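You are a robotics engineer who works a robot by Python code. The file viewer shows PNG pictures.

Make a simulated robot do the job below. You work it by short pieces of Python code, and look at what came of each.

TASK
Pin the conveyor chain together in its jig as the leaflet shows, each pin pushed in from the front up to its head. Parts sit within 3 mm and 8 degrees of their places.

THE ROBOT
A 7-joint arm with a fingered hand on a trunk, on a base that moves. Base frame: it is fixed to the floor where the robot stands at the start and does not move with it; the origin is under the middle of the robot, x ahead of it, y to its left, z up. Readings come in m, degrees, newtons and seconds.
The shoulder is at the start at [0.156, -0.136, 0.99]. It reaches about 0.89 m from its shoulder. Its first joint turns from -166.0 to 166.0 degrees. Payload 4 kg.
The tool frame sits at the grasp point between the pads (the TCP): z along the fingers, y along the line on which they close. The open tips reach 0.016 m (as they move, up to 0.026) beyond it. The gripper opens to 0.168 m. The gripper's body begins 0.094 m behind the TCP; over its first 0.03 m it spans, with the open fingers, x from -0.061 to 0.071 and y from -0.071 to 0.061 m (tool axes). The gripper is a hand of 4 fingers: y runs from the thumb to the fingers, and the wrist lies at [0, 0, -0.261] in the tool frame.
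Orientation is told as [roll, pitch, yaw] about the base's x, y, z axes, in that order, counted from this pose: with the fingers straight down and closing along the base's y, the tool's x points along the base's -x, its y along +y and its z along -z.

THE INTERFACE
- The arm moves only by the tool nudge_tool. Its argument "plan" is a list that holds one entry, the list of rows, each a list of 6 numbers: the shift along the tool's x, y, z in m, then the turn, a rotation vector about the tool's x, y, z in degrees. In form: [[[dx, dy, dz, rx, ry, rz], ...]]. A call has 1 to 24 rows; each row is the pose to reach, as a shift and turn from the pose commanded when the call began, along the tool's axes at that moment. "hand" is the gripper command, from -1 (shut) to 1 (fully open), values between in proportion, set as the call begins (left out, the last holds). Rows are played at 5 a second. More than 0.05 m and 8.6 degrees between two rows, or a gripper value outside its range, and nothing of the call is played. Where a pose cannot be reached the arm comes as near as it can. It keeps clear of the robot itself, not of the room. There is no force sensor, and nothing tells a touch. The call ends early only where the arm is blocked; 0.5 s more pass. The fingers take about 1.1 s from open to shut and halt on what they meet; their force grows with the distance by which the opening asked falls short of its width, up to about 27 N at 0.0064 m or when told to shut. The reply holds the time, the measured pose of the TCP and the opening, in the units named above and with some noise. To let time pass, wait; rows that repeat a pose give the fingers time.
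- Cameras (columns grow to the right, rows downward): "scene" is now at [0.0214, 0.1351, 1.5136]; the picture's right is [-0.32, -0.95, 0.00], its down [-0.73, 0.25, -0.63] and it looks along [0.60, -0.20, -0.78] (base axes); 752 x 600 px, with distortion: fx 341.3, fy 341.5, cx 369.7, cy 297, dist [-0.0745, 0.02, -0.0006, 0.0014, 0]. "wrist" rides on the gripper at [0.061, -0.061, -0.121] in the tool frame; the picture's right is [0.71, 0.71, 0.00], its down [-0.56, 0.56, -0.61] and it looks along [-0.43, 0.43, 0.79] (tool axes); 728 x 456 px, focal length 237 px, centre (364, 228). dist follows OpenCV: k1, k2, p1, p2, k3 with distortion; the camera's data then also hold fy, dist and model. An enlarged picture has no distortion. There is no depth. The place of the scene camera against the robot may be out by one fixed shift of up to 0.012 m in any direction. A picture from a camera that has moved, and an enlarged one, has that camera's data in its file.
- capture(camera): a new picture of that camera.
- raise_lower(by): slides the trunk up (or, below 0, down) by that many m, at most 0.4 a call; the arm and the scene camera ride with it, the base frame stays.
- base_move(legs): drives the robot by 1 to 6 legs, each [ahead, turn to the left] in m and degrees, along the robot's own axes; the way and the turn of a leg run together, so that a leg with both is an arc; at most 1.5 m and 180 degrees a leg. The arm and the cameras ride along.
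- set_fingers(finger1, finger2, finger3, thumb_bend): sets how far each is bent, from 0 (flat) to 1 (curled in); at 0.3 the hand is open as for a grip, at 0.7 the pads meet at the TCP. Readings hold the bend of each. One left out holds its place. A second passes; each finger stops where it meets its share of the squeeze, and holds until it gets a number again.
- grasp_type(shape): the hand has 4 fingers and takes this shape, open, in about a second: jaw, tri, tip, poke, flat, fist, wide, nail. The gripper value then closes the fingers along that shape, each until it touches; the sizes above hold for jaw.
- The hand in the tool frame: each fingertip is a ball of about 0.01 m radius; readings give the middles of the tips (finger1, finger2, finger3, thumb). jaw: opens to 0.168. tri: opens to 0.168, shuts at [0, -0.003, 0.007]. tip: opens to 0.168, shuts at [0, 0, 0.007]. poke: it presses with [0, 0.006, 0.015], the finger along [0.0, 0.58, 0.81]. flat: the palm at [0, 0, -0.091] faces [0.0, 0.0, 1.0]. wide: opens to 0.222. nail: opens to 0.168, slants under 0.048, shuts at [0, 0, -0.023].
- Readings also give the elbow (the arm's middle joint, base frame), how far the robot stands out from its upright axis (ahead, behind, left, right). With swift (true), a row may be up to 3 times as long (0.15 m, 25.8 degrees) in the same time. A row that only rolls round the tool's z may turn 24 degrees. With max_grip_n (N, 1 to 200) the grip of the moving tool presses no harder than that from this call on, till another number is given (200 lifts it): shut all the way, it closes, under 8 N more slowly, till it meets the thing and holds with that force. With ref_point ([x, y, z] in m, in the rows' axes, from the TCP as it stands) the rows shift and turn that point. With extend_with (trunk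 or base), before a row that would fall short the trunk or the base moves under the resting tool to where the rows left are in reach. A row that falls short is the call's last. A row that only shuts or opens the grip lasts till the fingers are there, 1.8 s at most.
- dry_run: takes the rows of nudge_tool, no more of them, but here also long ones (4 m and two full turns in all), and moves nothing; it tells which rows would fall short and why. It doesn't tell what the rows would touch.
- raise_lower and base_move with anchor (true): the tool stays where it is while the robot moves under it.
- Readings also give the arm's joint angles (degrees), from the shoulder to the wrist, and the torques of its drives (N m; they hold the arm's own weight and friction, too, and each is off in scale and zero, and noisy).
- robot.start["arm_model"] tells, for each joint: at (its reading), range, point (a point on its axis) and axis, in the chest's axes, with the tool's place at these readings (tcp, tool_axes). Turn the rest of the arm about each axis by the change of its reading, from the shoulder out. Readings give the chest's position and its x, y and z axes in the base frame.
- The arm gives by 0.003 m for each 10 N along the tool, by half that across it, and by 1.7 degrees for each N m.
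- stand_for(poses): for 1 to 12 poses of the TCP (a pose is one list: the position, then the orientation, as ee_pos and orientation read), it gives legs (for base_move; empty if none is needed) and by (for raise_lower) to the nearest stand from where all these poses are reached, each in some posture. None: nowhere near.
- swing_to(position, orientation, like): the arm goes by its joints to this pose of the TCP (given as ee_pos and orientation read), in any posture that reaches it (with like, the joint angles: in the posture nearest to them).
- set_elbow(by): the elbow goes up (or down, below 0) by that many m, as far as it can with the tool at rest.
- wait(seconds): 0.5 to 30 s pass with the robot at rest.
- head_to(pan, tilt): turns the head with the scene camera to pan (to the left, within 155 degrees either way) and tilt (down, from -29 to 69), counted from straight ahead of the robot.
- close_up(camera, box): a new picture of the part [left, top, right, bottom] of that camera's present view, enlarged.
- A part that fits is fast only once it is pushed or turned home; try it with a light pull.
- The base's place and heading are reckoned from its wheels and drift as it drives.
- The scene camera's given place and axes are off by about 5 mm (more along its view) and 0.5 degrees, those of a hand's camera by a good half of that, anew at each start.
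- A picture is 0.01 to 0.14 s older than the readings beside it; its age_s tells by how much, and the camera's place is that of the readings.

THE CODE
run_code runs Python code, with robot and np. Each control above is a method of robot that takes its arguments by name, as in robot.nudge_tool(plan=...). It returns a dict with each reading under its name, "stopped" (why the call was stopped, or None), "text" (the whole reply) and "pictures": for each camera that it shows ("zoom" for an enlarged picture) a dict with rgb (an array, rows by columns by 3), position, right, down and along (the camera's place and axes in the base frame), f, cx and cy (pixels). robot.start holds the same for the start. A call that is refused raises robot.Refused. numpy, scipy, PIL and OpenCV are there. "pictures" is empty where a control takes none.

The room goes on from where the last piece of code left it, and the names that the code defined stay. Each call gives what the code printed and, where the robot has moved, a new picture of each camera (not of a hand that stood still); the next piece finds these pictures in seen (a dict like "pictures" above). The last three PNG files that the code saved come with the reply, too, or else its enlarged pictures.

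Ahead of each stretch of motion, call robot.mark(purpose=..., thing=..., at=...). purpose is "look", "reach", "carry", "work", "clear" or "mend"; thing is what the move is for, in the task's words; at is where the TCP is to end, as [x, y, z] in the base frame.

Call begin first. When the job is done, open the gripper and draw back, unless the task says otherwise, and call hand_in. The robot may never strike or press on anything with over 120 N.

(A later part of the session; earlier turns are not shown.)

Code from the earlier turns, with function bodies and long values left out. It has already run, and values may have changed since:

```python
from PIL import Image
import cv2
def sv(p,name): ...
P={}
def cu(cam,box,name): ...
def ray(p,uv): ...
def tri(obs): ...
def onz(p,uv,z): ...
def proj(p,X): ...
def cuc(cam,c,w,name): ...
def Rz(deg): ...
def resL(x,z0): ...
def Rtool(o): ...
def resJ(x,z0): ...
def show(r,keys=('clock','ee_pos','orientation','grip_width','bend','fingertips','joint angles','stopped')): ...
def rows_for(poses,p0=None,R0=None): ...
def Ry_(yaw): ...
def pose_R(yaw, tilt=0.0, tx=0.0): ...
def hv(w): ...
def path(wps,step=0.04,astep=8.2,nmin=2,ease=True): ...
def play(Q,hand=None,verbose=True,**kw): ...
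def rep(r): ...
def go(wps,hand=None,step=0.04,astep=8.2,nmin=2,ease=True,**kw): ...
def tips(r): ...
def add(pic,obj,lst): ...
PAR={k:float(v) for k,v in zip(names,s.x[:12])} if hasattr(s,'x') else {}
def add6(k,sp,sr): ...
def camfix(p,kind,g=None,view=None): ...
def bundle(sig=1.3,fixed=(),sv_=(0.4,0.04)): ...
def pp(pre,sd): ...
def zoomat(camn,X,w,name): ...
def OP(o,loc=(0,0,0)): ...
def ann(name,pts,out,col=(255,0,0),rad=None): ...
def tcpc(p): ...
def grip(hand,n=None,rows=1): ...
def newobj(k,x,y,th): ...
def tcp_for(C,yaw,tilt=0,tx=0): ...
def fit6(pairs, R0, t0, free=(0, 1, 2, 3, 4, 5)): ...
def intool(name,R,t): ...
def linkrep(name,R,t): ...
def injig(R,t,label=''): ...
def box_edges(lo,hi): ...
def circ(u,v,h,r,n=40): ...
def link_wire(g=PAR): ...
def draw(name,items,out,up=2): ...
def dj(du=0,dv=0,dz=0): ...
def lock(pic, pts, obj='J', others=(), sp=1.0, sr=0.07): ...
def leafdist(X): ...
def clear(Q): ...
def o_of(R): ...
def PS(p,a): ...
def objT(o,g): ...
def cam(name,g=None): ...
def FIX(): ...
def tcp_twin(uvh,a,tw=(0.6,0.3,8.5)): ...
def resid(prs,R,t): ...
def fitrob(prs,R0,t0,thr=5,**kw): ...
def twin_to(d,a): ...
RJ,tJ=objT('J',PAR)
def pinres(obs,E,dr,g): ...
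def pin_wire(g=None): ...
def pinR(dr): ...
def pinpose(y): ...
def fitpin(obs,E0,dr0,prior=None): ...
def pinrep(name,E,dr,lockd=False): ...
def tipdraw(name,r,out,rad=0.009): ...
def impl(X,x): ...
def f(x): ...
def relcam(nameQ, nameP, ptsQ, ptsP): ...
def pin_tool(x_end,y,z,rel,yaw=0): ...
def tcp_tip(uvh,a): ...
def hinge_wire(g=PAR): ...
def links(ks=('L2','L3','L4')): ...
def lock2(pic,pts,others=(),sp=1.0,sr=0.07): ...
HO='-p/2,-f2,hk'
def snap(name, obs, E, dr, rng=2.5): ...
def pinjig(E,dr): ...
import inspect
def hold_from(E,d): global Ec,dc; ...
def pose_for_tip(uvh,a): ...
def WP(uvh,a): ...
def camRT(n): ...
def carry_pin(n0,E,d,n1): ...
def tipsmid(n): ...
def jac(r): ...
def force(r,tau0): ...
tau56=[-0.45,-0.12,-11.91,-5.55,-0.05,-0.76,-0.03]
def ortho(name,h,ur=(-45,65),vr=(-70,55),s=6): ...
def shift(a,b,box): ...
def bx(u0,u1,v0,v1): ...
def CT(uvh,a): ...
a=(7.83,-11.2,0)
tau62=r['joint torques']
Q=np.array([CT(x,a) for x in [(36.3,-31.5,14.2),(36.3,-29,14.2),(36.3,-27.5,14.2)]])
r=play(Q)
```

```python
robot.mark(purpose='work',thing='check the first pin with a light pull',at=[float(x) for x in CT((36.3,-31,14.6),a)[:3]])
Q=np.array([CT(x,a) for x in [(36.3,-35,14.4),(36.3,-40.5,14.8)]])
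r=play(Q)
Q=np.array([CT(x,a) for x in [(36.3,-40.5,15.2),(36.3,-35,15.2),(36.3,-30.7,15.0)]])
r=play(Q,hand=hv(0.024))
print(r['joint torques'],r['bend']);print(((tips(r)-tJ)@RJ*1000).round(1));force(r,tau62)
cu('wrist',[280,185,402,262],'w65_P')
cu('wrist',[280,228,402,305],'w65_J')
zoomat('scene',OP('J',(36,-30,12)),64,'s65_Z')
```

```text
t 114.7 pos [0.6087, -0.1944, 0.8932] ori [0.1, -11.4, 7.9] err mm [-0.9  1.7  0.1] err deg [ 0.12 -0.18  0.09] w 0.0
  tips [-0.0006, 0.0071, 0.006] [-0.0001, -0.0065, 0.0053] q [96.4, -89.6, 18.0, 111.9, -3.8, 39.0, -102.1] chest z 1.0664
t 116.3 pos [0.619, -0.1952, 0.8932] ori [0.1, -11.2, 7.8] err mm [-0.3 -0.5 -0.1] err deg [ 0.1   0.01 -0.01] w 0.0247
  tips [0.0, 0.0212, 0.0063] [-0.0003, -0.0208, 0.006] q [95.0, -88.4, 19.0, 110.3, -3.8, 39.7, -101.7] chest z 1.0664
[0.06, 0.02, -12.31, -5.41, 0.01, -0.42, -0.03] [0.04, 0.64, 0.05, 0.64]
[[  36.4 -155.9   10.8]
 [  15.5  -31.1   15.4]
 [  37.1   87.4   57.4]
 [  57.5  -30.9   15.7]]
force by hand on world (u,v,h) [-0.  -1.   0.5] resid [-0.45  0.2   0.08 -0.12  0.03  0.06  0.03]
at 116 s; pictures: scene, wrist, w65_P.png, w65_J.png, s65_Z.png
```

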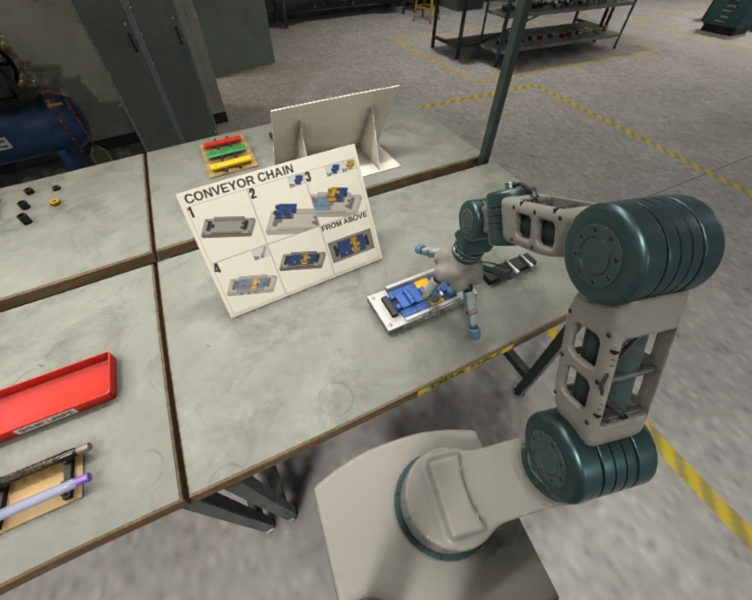

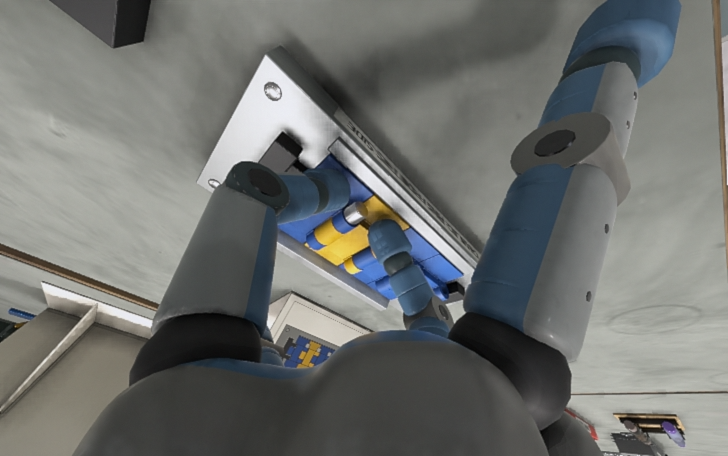

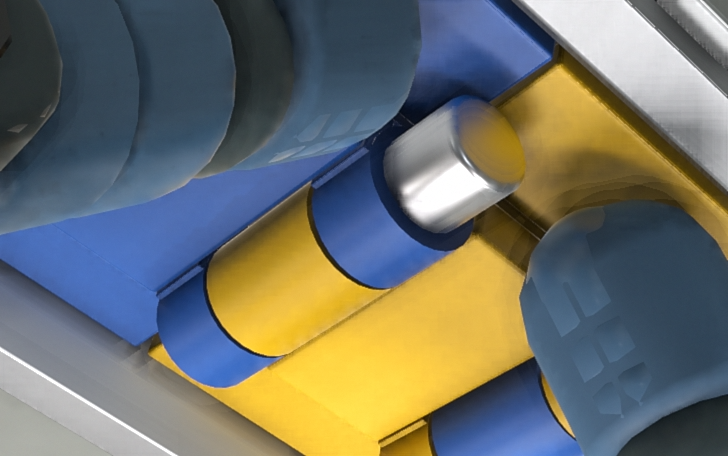

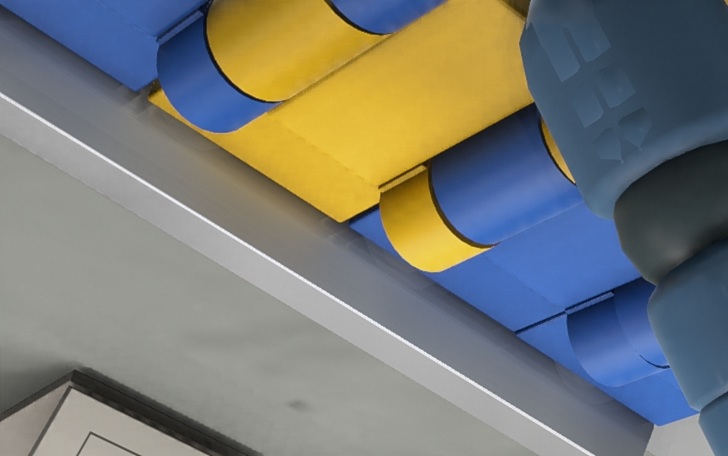

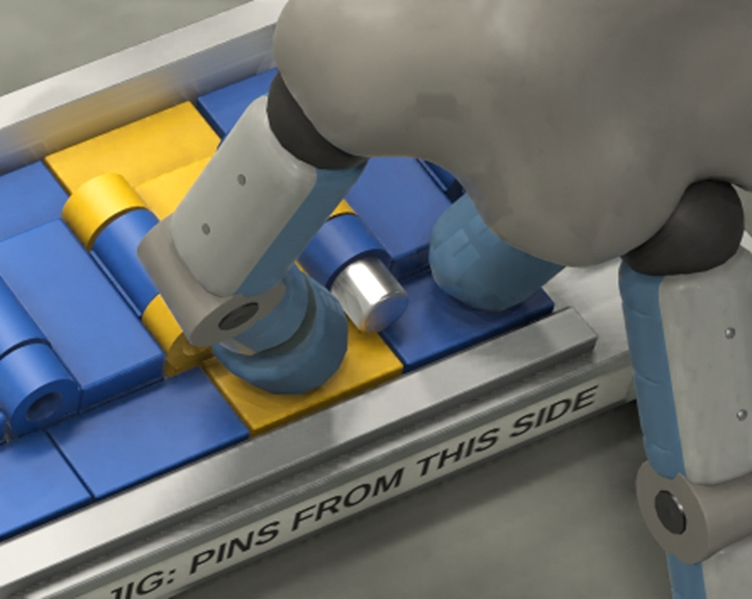

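```python
lock2('s65_Z',[((43,407),'L2',HO)])
E0=OP('J',(36.3,-31.2,11.2));d0=RJ@np.array([0,1,0.])
draw('w65_P',links()+[(pin_wire(),pinR(d0),E0,(255,0,0))],'o1.png')
draw('s65_Z',links()+[(pin_wire(),pinR(d0),E0,(255,0,0))],'o2.png')
```

```text
lock s65_Z [ 0.02 -0.25  0.11 -0.02 -0.01 -0.01] rms 0.04
at 116 s; pictures: o1.png, o2.png
```

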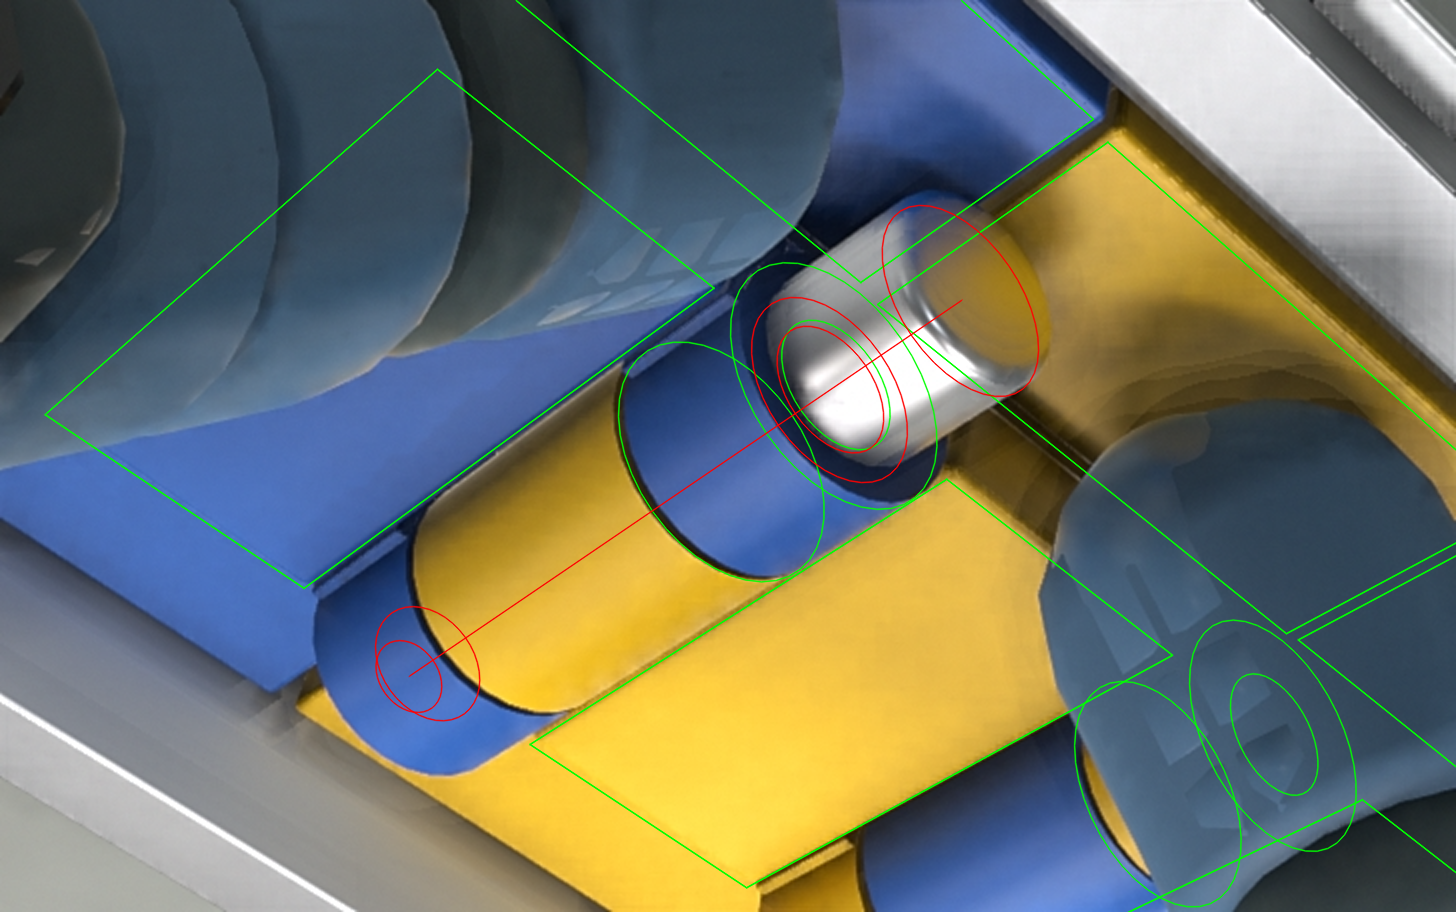

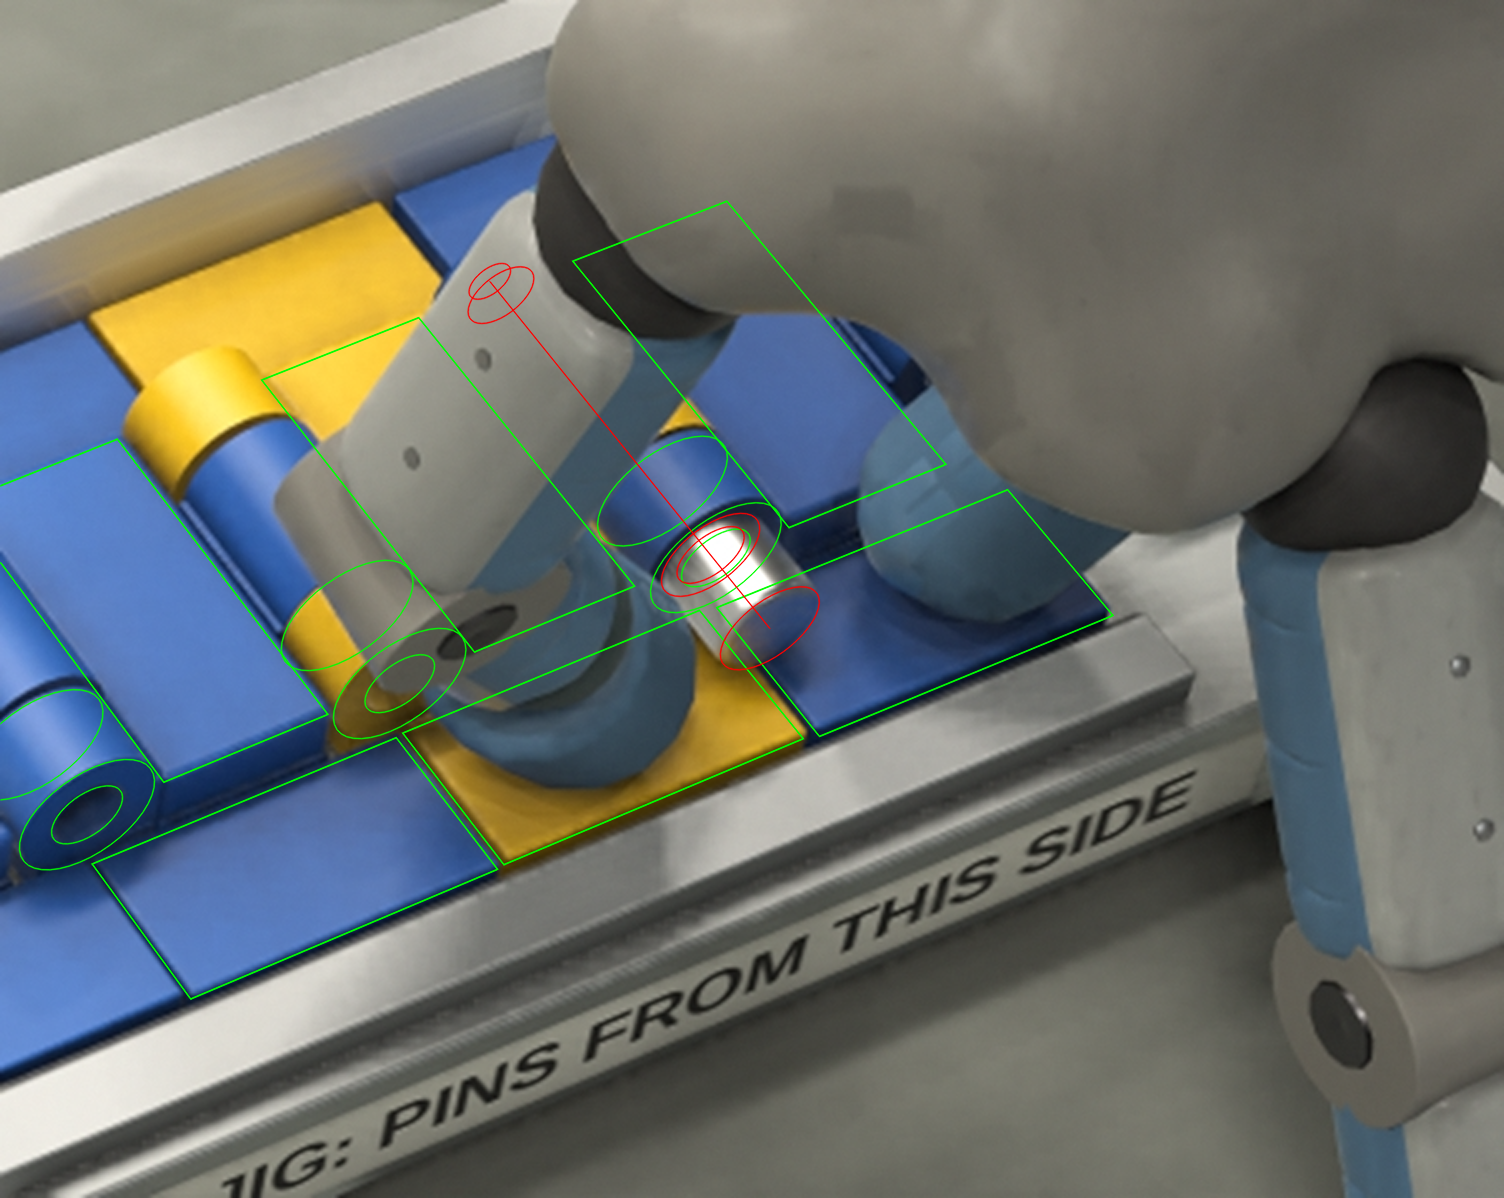

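```python
Q=np.array([CT(x,a) for x in [(36.3,-30.0,13.8)]*3])
r=play(Q,hand=-1,max_grip_n=8)
print(r['joint torques'],r['bend']);print(((tips(r)-tJ)@RJ*1000).round(1));force(r,tau62)
cu('wrist',[280,185,402,262],'w66_P')
zoomat('scene',OP('J',(36,-30,12)),64,'s66_Z')
if r['grip_width']>0.005:
    Q=np.array([CT(x,a) for x in [(36.3,-32.3,13.9),(36.3,-34.5,14.0)]])
    r=play(Q)
    print(r['joint torques'],r['bend']);print(((tips(r)-tJ)@RJ*1000).round(1));force(r,tau62)
    cu('wrist',[280,185,402,262],'w67_P')
    zoomat('scene',OP('J',(36,-30,12)),64,'s67_Z')
```

```text
t 117.4 pos [0.6192, -0.1953, 0.8936] ori [0.1, -11.3, 7.8] err mm [-0.8 -0.7  1.5] err deg [ 0.11 -0.09 -0.01] w 0.0043
  tips [0.0002, 0.0125, 0.0069] [-0.0007, -0.0121, 0.0078] q [95.0, -88.4, 19.0, 110.3, -3.8, 39.6, -101.8] chest z 1.0665
[0.06, 0.21, -10.89, -4.56, -0.05, -0.32, -0.03] [0.04, 0.68, 0.05, 0.69]
[[  36.5 -155.7   11. ]
 [  24.3  -31.    15.2]
 [  37.2   87.5   58. ]
 [  48.9  -29.9   14.5]]
force by hand on world (u,v,h) [-0.1 -0.7 -2.9] resid [-0.33  0.47  0.15 -0.15 -0.02  0.05  0.03]
at 117 s; pictures: scene, wrist, w66_P.png, s66_Z.png
```

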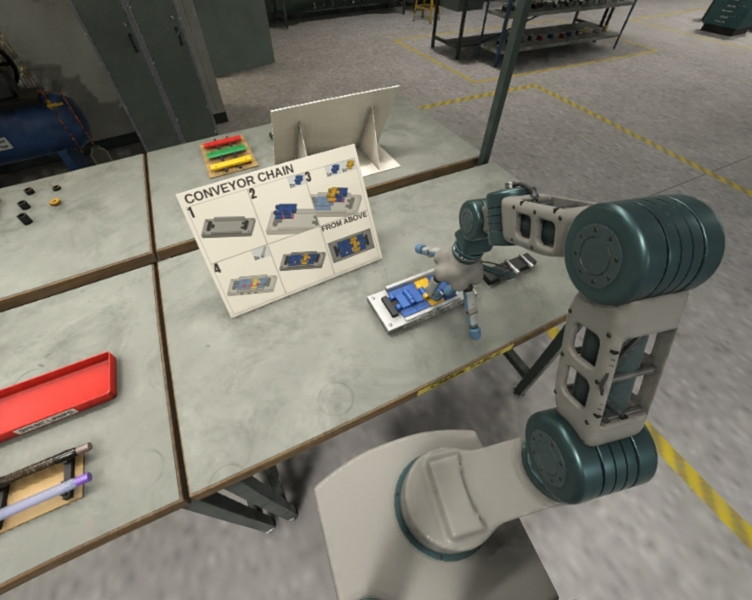

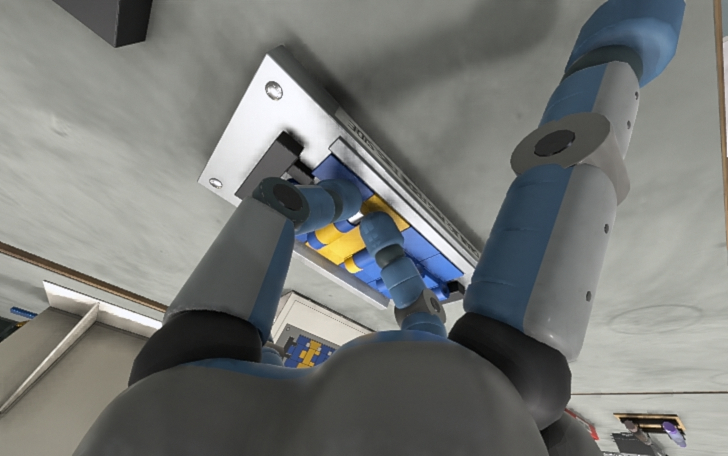

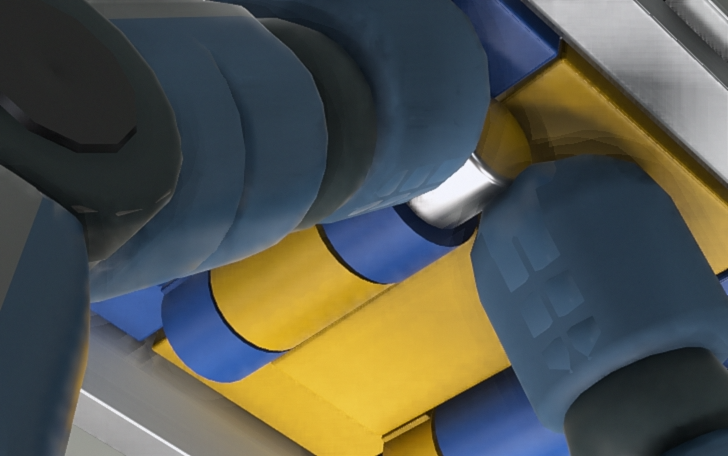

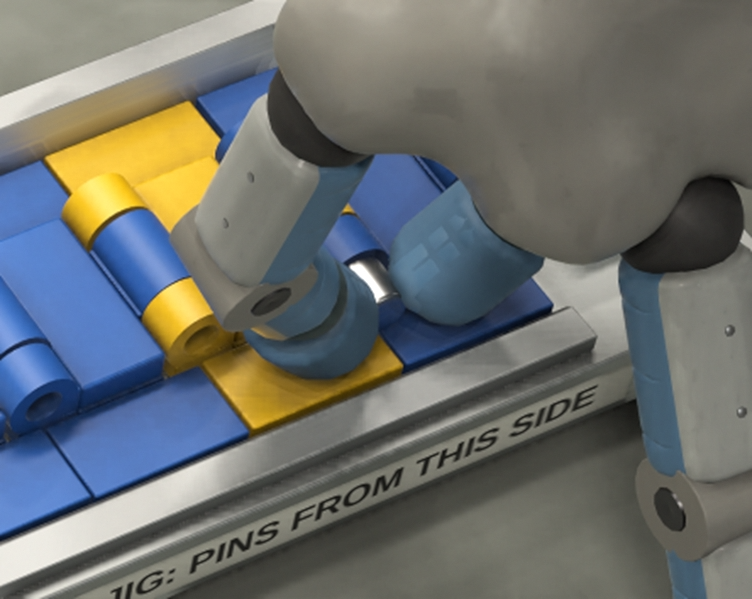

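```python
Q=np.array([CT(x,a) for x in [(36.3,-31.8,13.6),(36.3,-34.3,13.6)]])
r=play(Q)
print(r['joint torques'],r['bend']);print(((tips(r)-tJ)@RJ*1000).round(1));force(r,tau62)
cu('wrist',[280,185,402,262],'w67_P')
zoomat('scene',OP('J',(36,-30,12)),64,'s67_Z')
```

```text
t 118.3 pos [0.6151, -0.1951, 0.8927] ori [0.1, -11.3, 7.8] err mm [-0.6  0.1  0.8] err deg [ 0.11 -0.09 -0.01] w 0.0086
  tips [0.0007, 0.0127, 0.0058] [0.0, -0.0106, 0.006] q [95.4, -88.7, 18.6, 111.0, -3.8, 39.3, -101.9] chest z 1.0665
[-0.22, 0.23, -11.54, -5.27, -0.2, -0.12, -0.05] [0.18, 0.69, 0.17, 0.68]
[[  36.2 -142.6    0.9]
 [  23.4  -35.7   15.3]
 [  36.3   71.1   43.9]
 [  46.7  -35.    15.2]]
force by hand on world (u,v,h) [-0.8 -1.6 -0.1] resid [-0.6   0.67  0.48 -0.46 -0.01  0.14  0.01]
at 118 s; pictures: scene, wrist, w67_P.png, s67_Z.png
```

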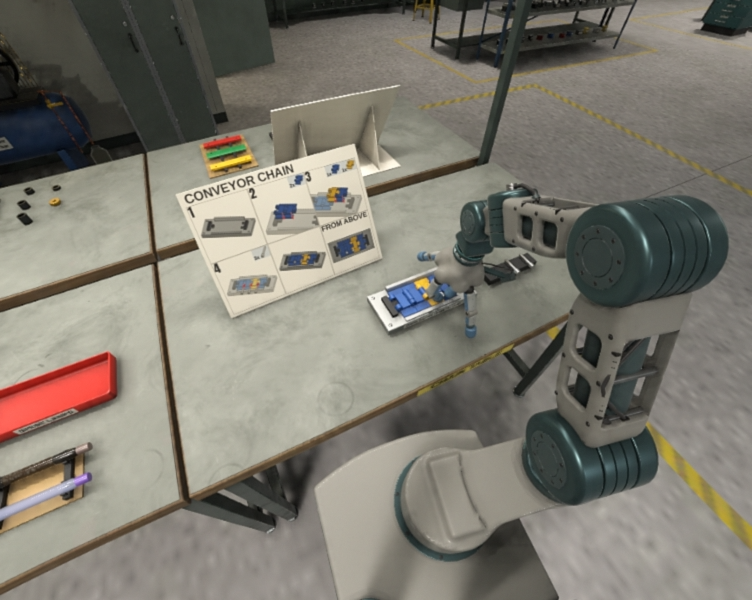

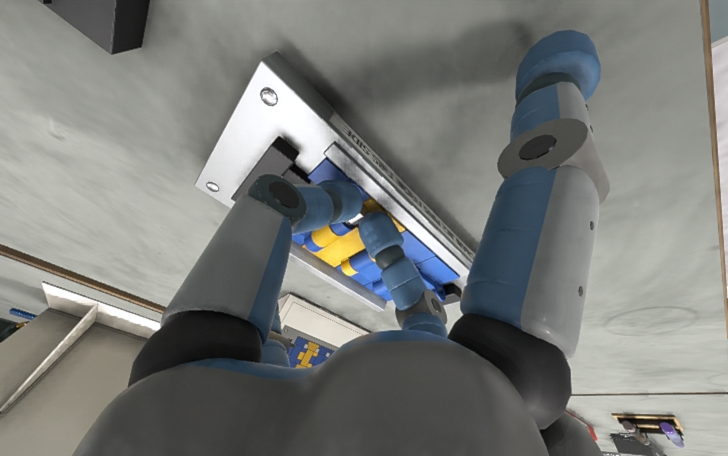

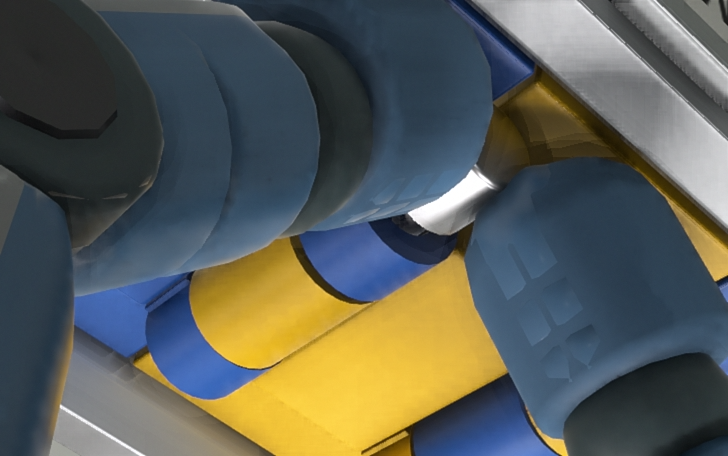

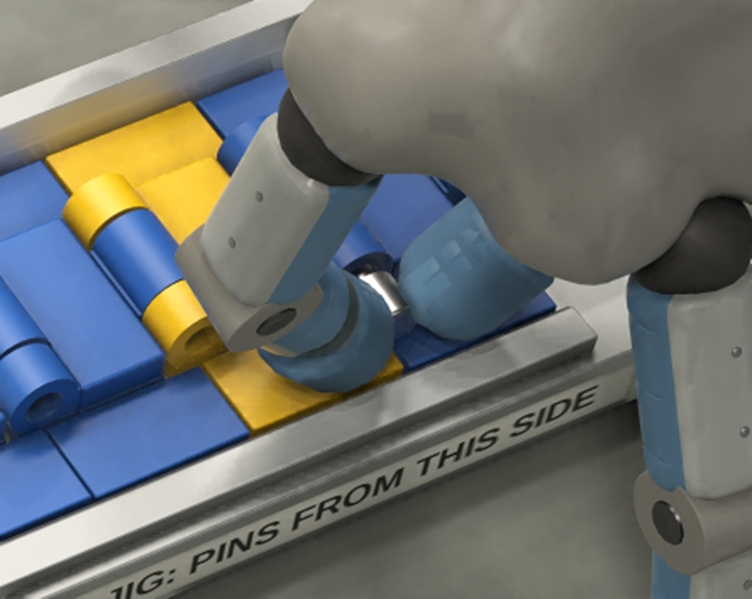

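```python
def crop(name,box,up,out=None,gain=1.0):
    l,t,r_,b=box;im=P[name]['rgb'][t:b,l:r_].astype(float)
    im=255*(im/255)**(1/gain)
    im=cv2.resize(im.astype(np.uint8),None,fx=up,fy=up,interpolation=cv2.INTER_CUBIC)
    if out: Image.fromarray(im).save(out)
    return im
crop('w65_P',(290,80,550,300),5,'o1.png',1.6)
crop('s65_Z',(280,195,430,345),7,'o2.png',1.5)
im=np.hstack([crop('w66_P',(280,130,520,320),3,None,1.6),crop('w67_P',(280,130,520,320),3,None,1.6)]);Image.fromarray(im).save('o3.png')
```

```text
at 118 s; pictures: o1.png, o2.png, o3.png
```

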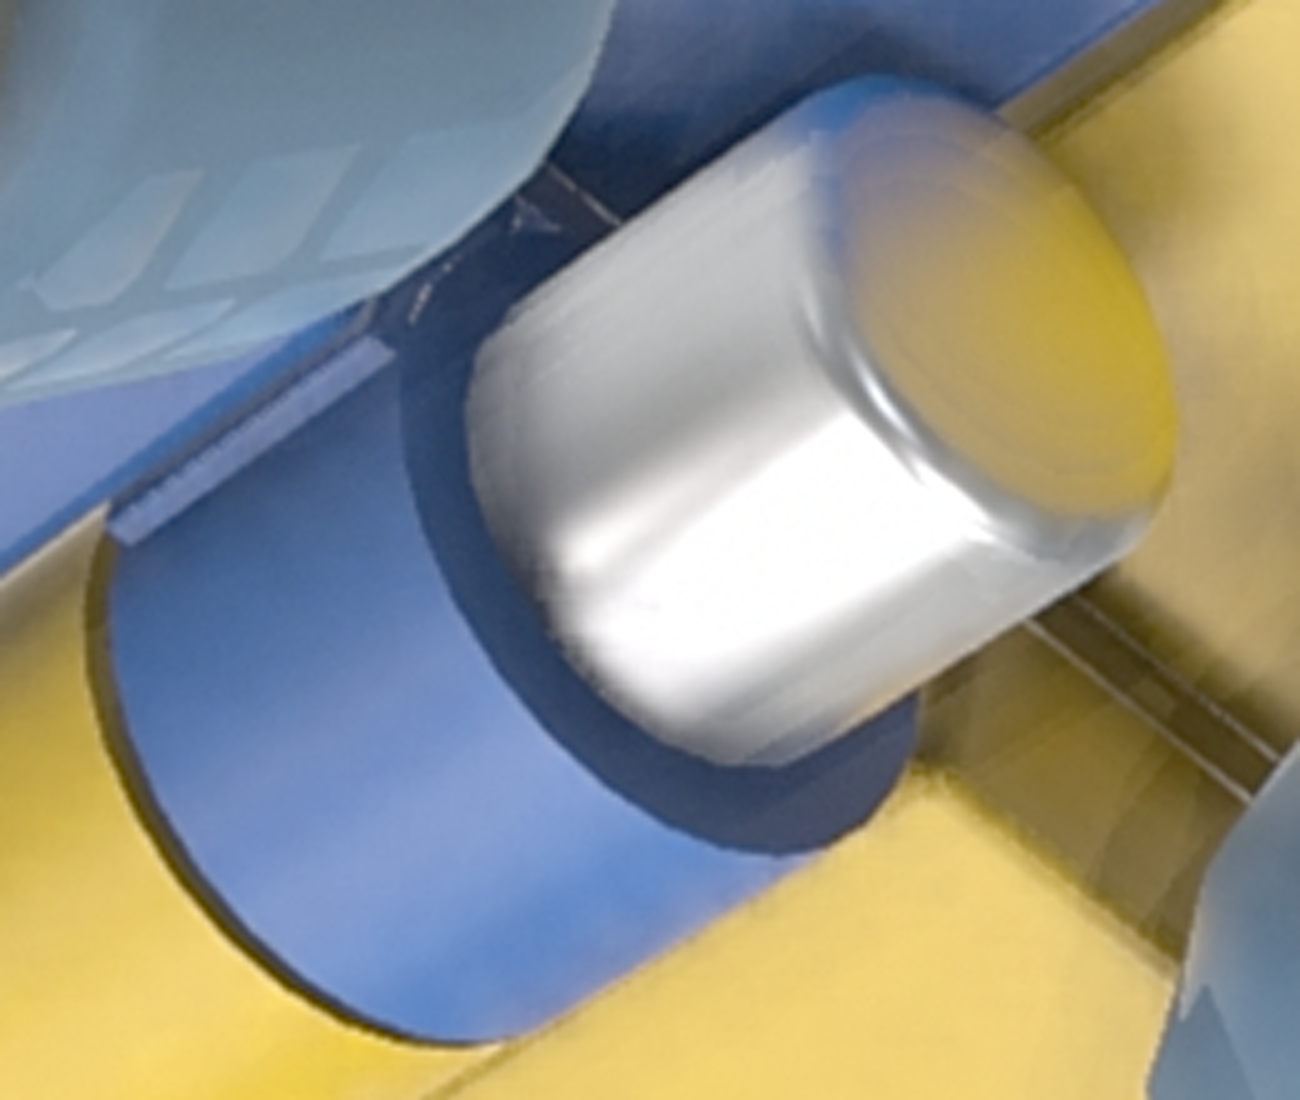

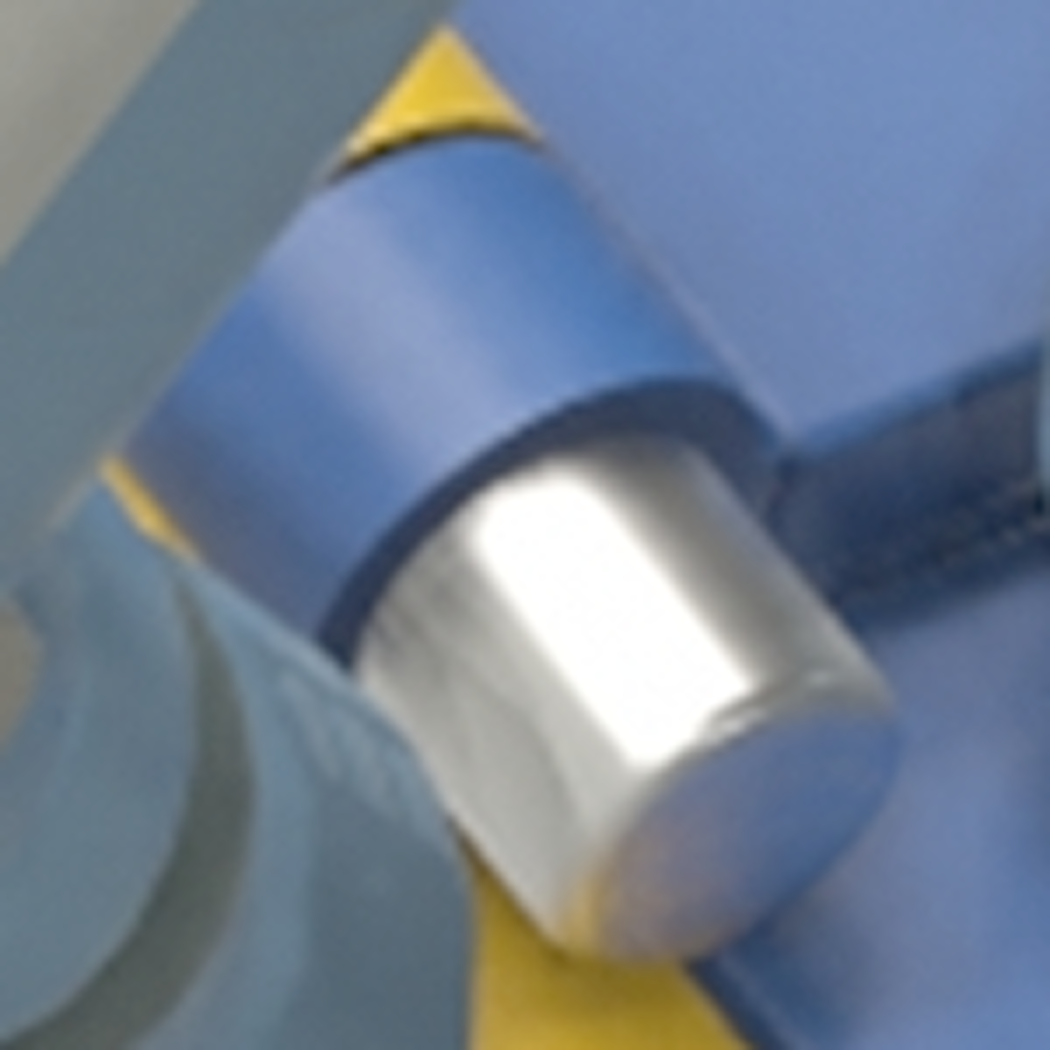

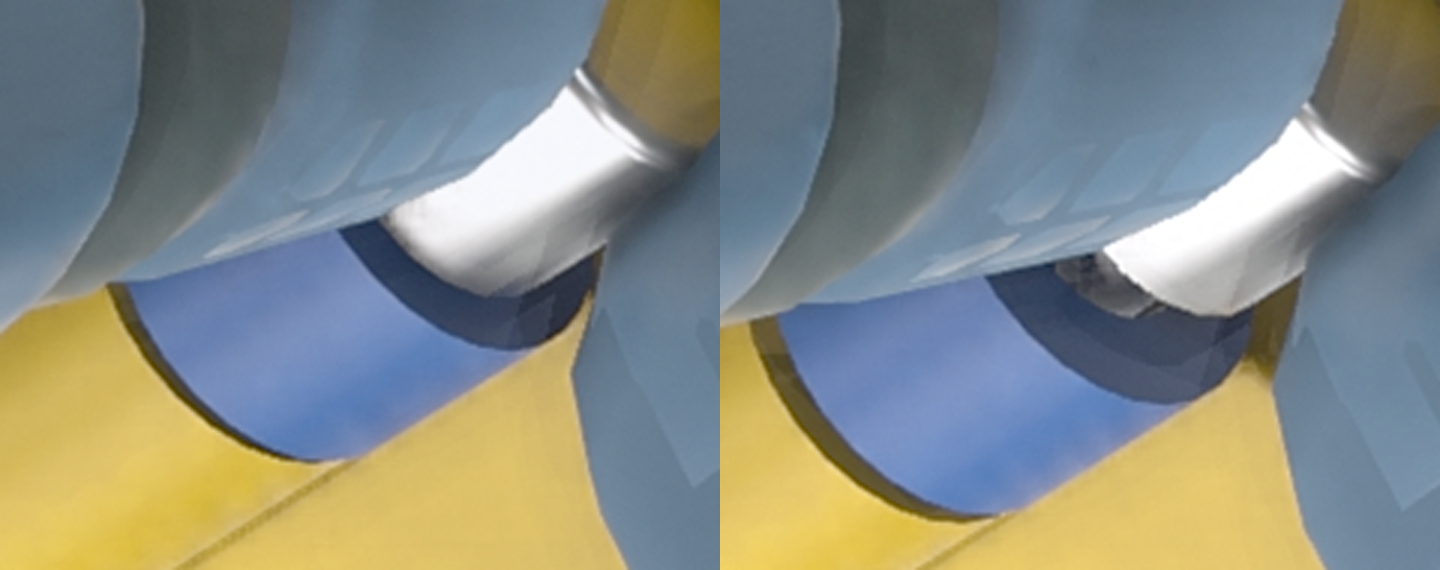

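```python
robot.mark(purpose='work',thing='press the first pin home again',at=[float(x) for x in CT((36.3,-38.5,13.6),a)[:3]])
Q=np.array([CT(x,a) for x in [(36.3,-34.5,14.2),(36.3,-39,14.4),(36.3,-44,14.2),(36.3,-46.5,14.0)]])
r=play(Q,hand=hv(0.019))
Q=np.array([CT(x,a) for x in [(36.3,-46.5,13.8),(36.3,-46,13.6),(36.3,-43,13.6),(36.3,-39,13.6),(36.3,-34,13.5),(36.3,-28,13.3),(36.3,-22,13.0),(36.3,-18,12.8)]])
r=play(Q,hand=-1,max_grip_n=20)
print(r['joint torques'],r['bend']);print(((tips(r)-tJ)@RJ*1000).round(1));force(r,tau62)
cu('wrist',[280,185,402,262],'w68_P')
zoomat('scene',OP('J',(36,-30,12)),64,'s68_Z')
```

```text
t 120.2 pos [0.6032, -0.1966, 0.8925] ori [0.2, -11.4, 7.9] err mm [-0.4  0.3  0.2] err deg [ 0.22 -0.17  0.11] w 0.0178
  tips [0.0005, 0.0178, 0.0061] [0.0, -0.0178, 0.006] q [96.8, -89.5, 17.1, 113.3, -3.9, 38.6, -102.5] chest z 1.0665
t 122.3 pos [0.6123, -0.1964, 0.8924] ori [0.4, -9.6, 7.4] err mm [-19.5  -3.4   1.3] err deg [ 0.18  1.64 -0.36] w 0.0
  tips [0.0003, 0.0067, 0.0055] [-0.0005, -0.0063, 0.005] q [93.4, -86.9, 19.5, 110.0, -3.6, 41.5, -101.6] chest z 1.0653
[-9.14, -2.56, -15.66, -16.88, -1.49, -9.42, 0.01] [0.21, 0.71, 0.24, 0.71]
[[  36.6 -142.2    1.7]
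 [  30.3  -38.5   15.4]
 [  38.3   61.9   34.3]
 [  43.3  -37.9   15.9]]
force by hand on world (u,v,h) [ 1.1 35.6 -8.7] resid [-1.03  0.25 -0.7   0.5   0.11 -0.04  0.07]
at 122 s; pictures: scene, wrist, w68_P.png, s68_Z.png
```

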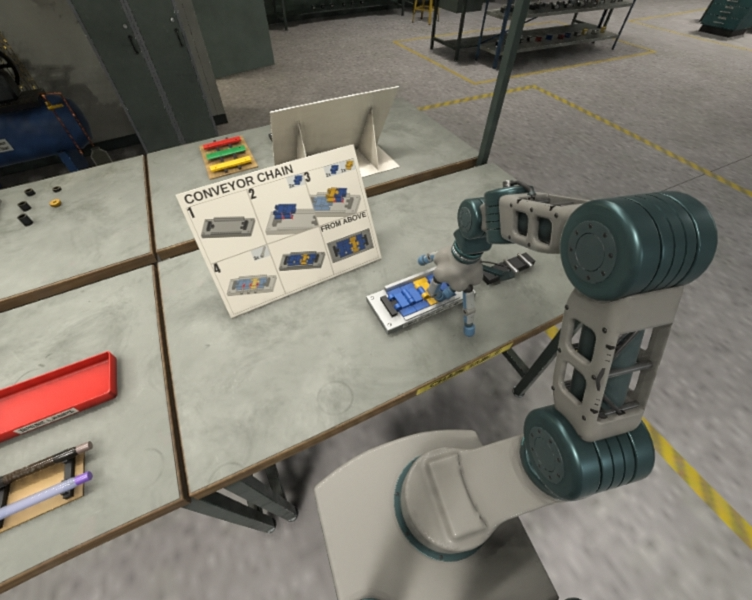

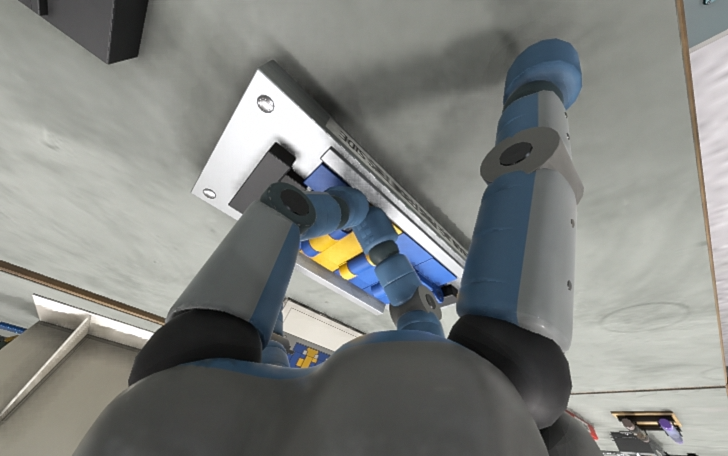

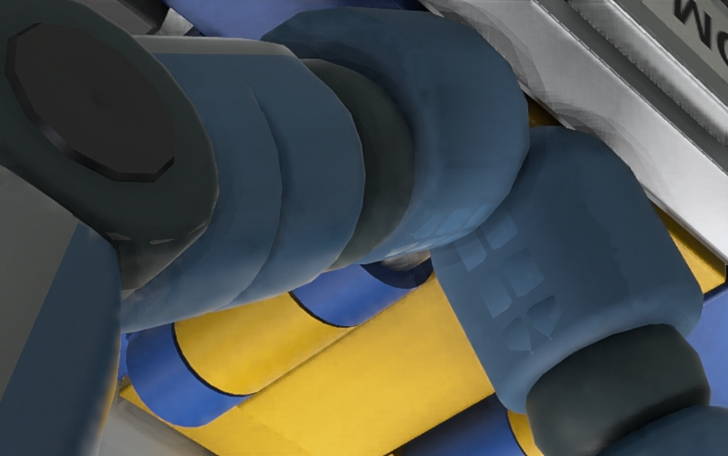

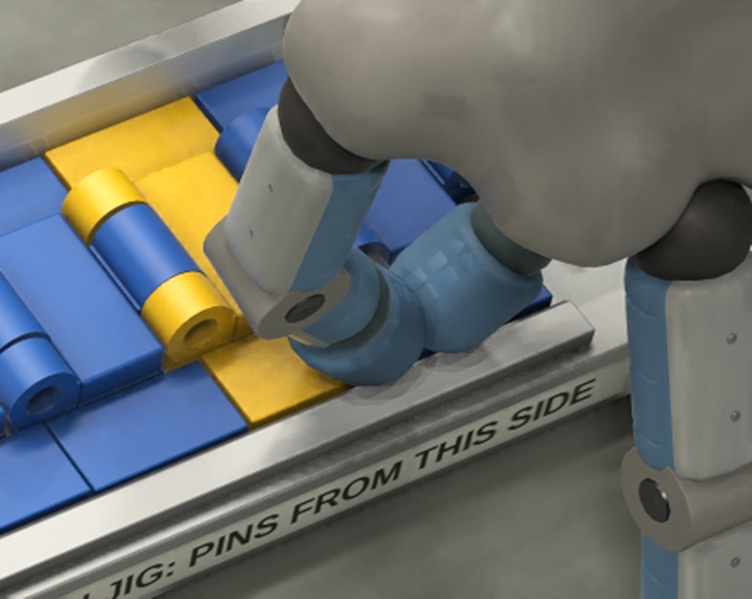

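```python
robot.mark(purpose='work',thing='check the first pin with a light pull',at=[float(x) for x in CT((36.3,-33.5,13.6),a)[:3]])
Q=np.array([CT(x,a) for x in [(36.3,-27,13.4),(36.3,-36,14.0),(36.3,-40,14.4)]])
r=play(Q)
Q=np.array([CT(x,a) for x in [(36.3,-40,14.5),(36.3,-34.5,14.2),(36.3,-29.8,13.4)]])
r=play(Q,hand=hv(0.019))
print(((tips(r)-tJ)@RJ*1000).round(1));force(r,tau62)
cu('wrist',[280,185,402,262],'w69_P')
r=grip(-1,8,rows=3)
print(r['bend']);print(((tips(r)-tJ)@RJ*1000).round(1));force(r,tau62)
Q=np.array([CT(x,a) for x in [(36.3,-31.8,13.4),(36.3,-33.6,13.4)]])
r=play(Q)
print(r['joint torques'],r['bend']);print(((tips(r)-tJ)@RJ*1000).round(1));force(r,tau62)
cu('wrist',[280,185,402,262],'w70_P')
zoomat('scene',OP('J',(36,-30,12)),64,'s70_Z')
```

```text
t 123.4 pos [0.6089, -0.1979, 0.892] ori [0.2, -11.2, 7.9] err mm [-1.1 -1.9 -0.7] err deg [0.19 0.03 0.11] w 0.0
  tips [0.0003, 0.0067, 0.0055] [-0.0005, -0.0063, 0.005] q [95.2, -88.0, 17.5, 112.7, -3.9, 38.8, -102.4] chest z 1.0665
t 125.0 pos [0.6196, -0.1953, 0.8927] ori [0.1, -11.5, 7.8] err mm [-0.6 -0.7  1. ] err deg [ 0.14 -0.28 -0.01] w 0.0196
  tips [0.0, 0.0198, 0.0073] [-0.0004, -0.0192, 0.0075] q [93.7, -87.1, 18.5, 111.2, -3.7, 39.3, -101.9] chest z 1.0666
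[[  36.5 -155.6    8.2]
 [  17.1  -30.3   14. ]
 [  36.7   86.6   58.4]
 [  56.1  -29.9   13.8]]
force by hand on world (u,v,h) [-0.6  0.5 -3.9] resid [-0.68  0.07 -0.02 -0.05  0.08  0.06  0.03]
t 127.0 pos [0.6202, -0.1947, 0.8914] ori [0.1, -11.4, 7.9] err mm [ 0.  -0.1 -0.3] err deg [ 0.12 -0.18  0.09] w 0.0082
  tips [0.0, 0.0126, 0.006] [-0.0003, -0.0113, 0.0062] q [93.6, -87.1, 18.6, 111.2, -3.8, 39.2, -101.8] chest z 1.0666
  torques [0.27, 0.4, -10.89, -4.62, 0.05, -0.14, -0.04] bend [0.2, 0.69, 0.2, 0.68]
[0.2, 0.69, 0.2, 0.68]
[[  36.5 -133.4   -3.3]
 [  23.8  -29.9   13.9]
 [  35.7   72.3   38.8]
 [  47.7  -29.5   13.8]]
force by hand on world (u,v,h) [ 0.1 -1.5 -2.2] resid [-0.39  0.5   0.31 -0.3  -0.02  0.09  0.02]
t 127.9 pos [0.6167, -0.1957, 0.8918] ori [0.1, -11.5, 7.9] err mm [ 0.3 -0.6  0.1] err deg [ 0.14 -0.28  0.09] w 0.0083
  tips [0.0005, 0.0105, 0.0055] [-0.0003, -0.0113, 0.0062] q [96.4, -89.7, 19.3, 110.0, -3.8, 39.5, -101.8] chest z 1.0664
[0.66, 0.13, -11.03, -4.23, 0.0, 0.03, -0.05] [0.17, 0.69, 0.23, 0.68]
[[  36.3 -141.3   -1.1]
 [  26.4  -34.1   14.7]
 [  36.1   66.    37.6]
 [  48.2  -33.1   14.2]]
force by hand on world (u,v,h) [-0.2 -2.3 -1.8] resid [-0.11  0.28  0.18 -0.16 -0.03  0.04  0.01]
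at 128 s; pictures: scene, wrist, w69_P.png, w70_P.png, s70_Z.png
```

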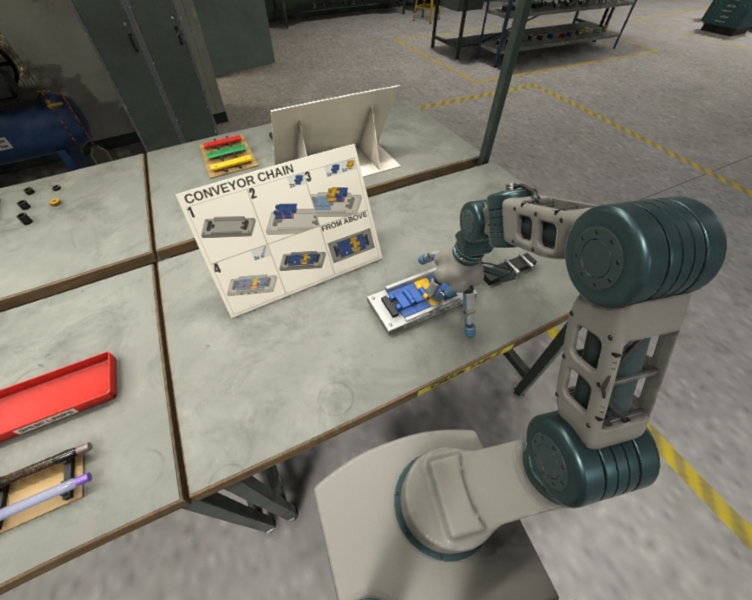

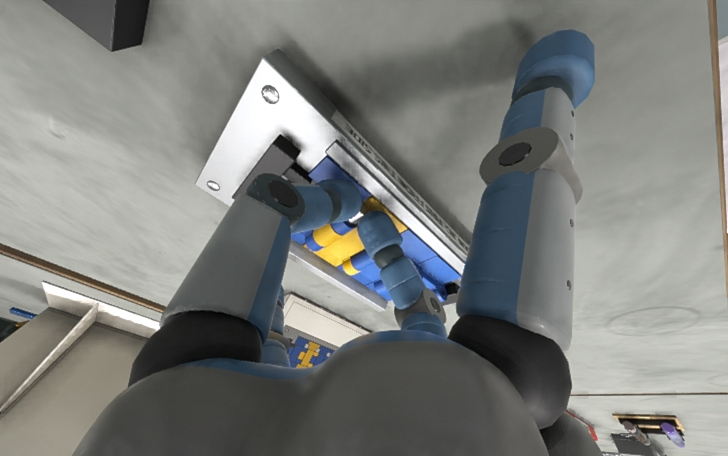

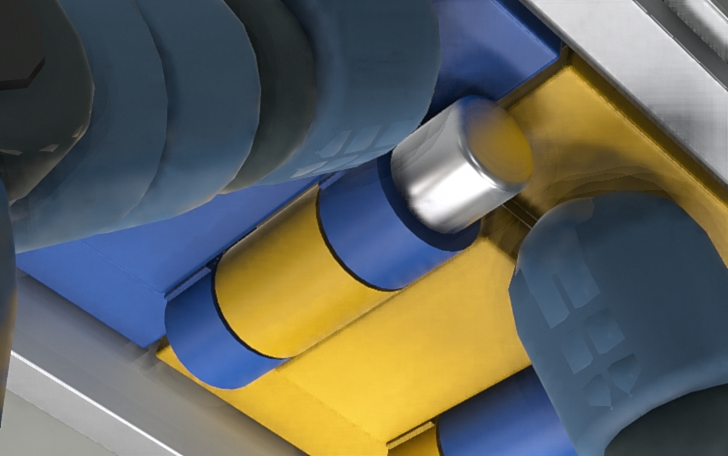

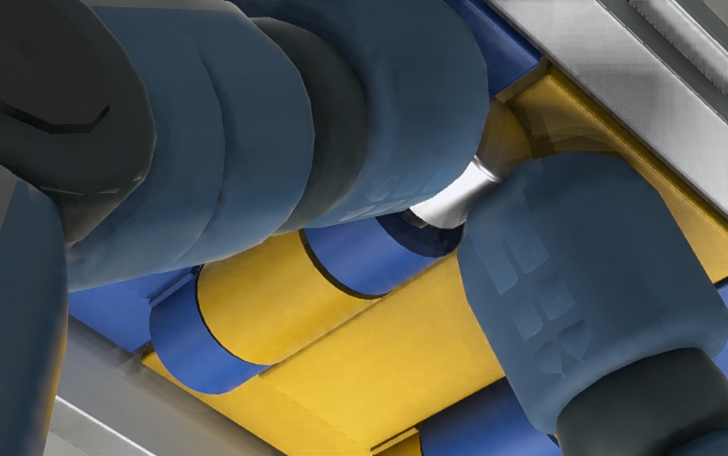

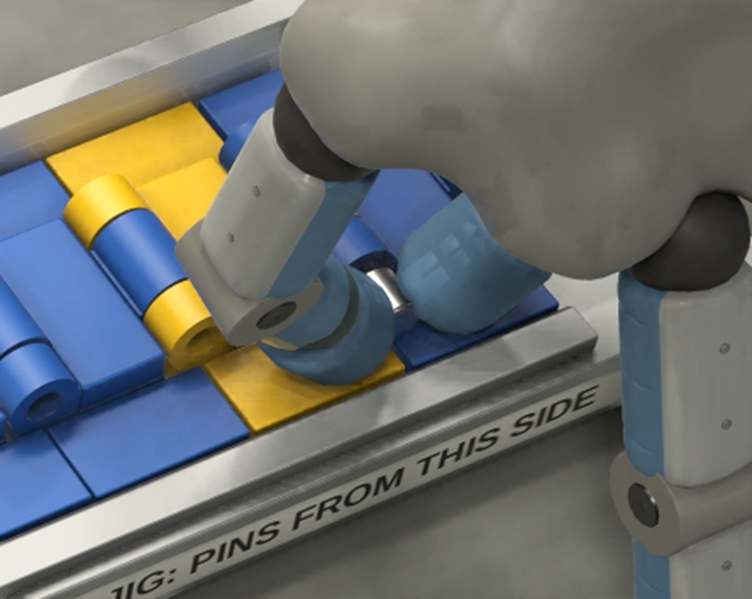

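```python
robot.mark(purpose='work',thing='push the first pin back up to its head',at=[float(x) for x in CT((36.3,-29.5,13.5),a)[:3]])
Q=np.array([CT(x,a) for x in [(36.2,-31,13.5),(36.1,-28.5,13.5),(36.1,-27.0,13.5)]])
r=play(Q)
print(((tips(r)-tJ)@RJ*1000).round(1));force(r,tau62)
cu('wrist',[280,185,402,262],'w71_P')
zoomat('scene',OP('J',(36,-30,12)),64,'s71_Z')
zoomat('scene',OP('H',(20,-10,20)),64,'s71_H')
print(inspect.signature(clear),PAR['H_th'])
```

```text
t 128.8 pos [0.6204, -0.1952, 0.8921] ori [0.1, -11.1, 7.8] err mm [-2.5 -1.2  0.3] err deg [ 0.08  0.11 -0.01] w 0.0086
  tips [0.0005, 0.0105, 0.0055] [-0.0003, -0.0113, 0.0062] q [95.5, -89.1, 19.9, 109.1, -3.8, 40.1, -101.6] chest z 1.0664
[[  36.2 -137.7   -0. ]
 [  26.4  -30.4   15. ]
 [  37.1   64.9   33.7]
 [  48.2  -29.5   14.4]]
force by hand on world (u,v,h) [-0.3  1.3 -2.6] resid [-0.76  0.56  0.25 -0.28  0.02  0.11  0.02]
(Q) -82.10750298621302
at 129 s; pictures: scene, wrist, w71_P.png, s71_Z.png, s71_H.png
```

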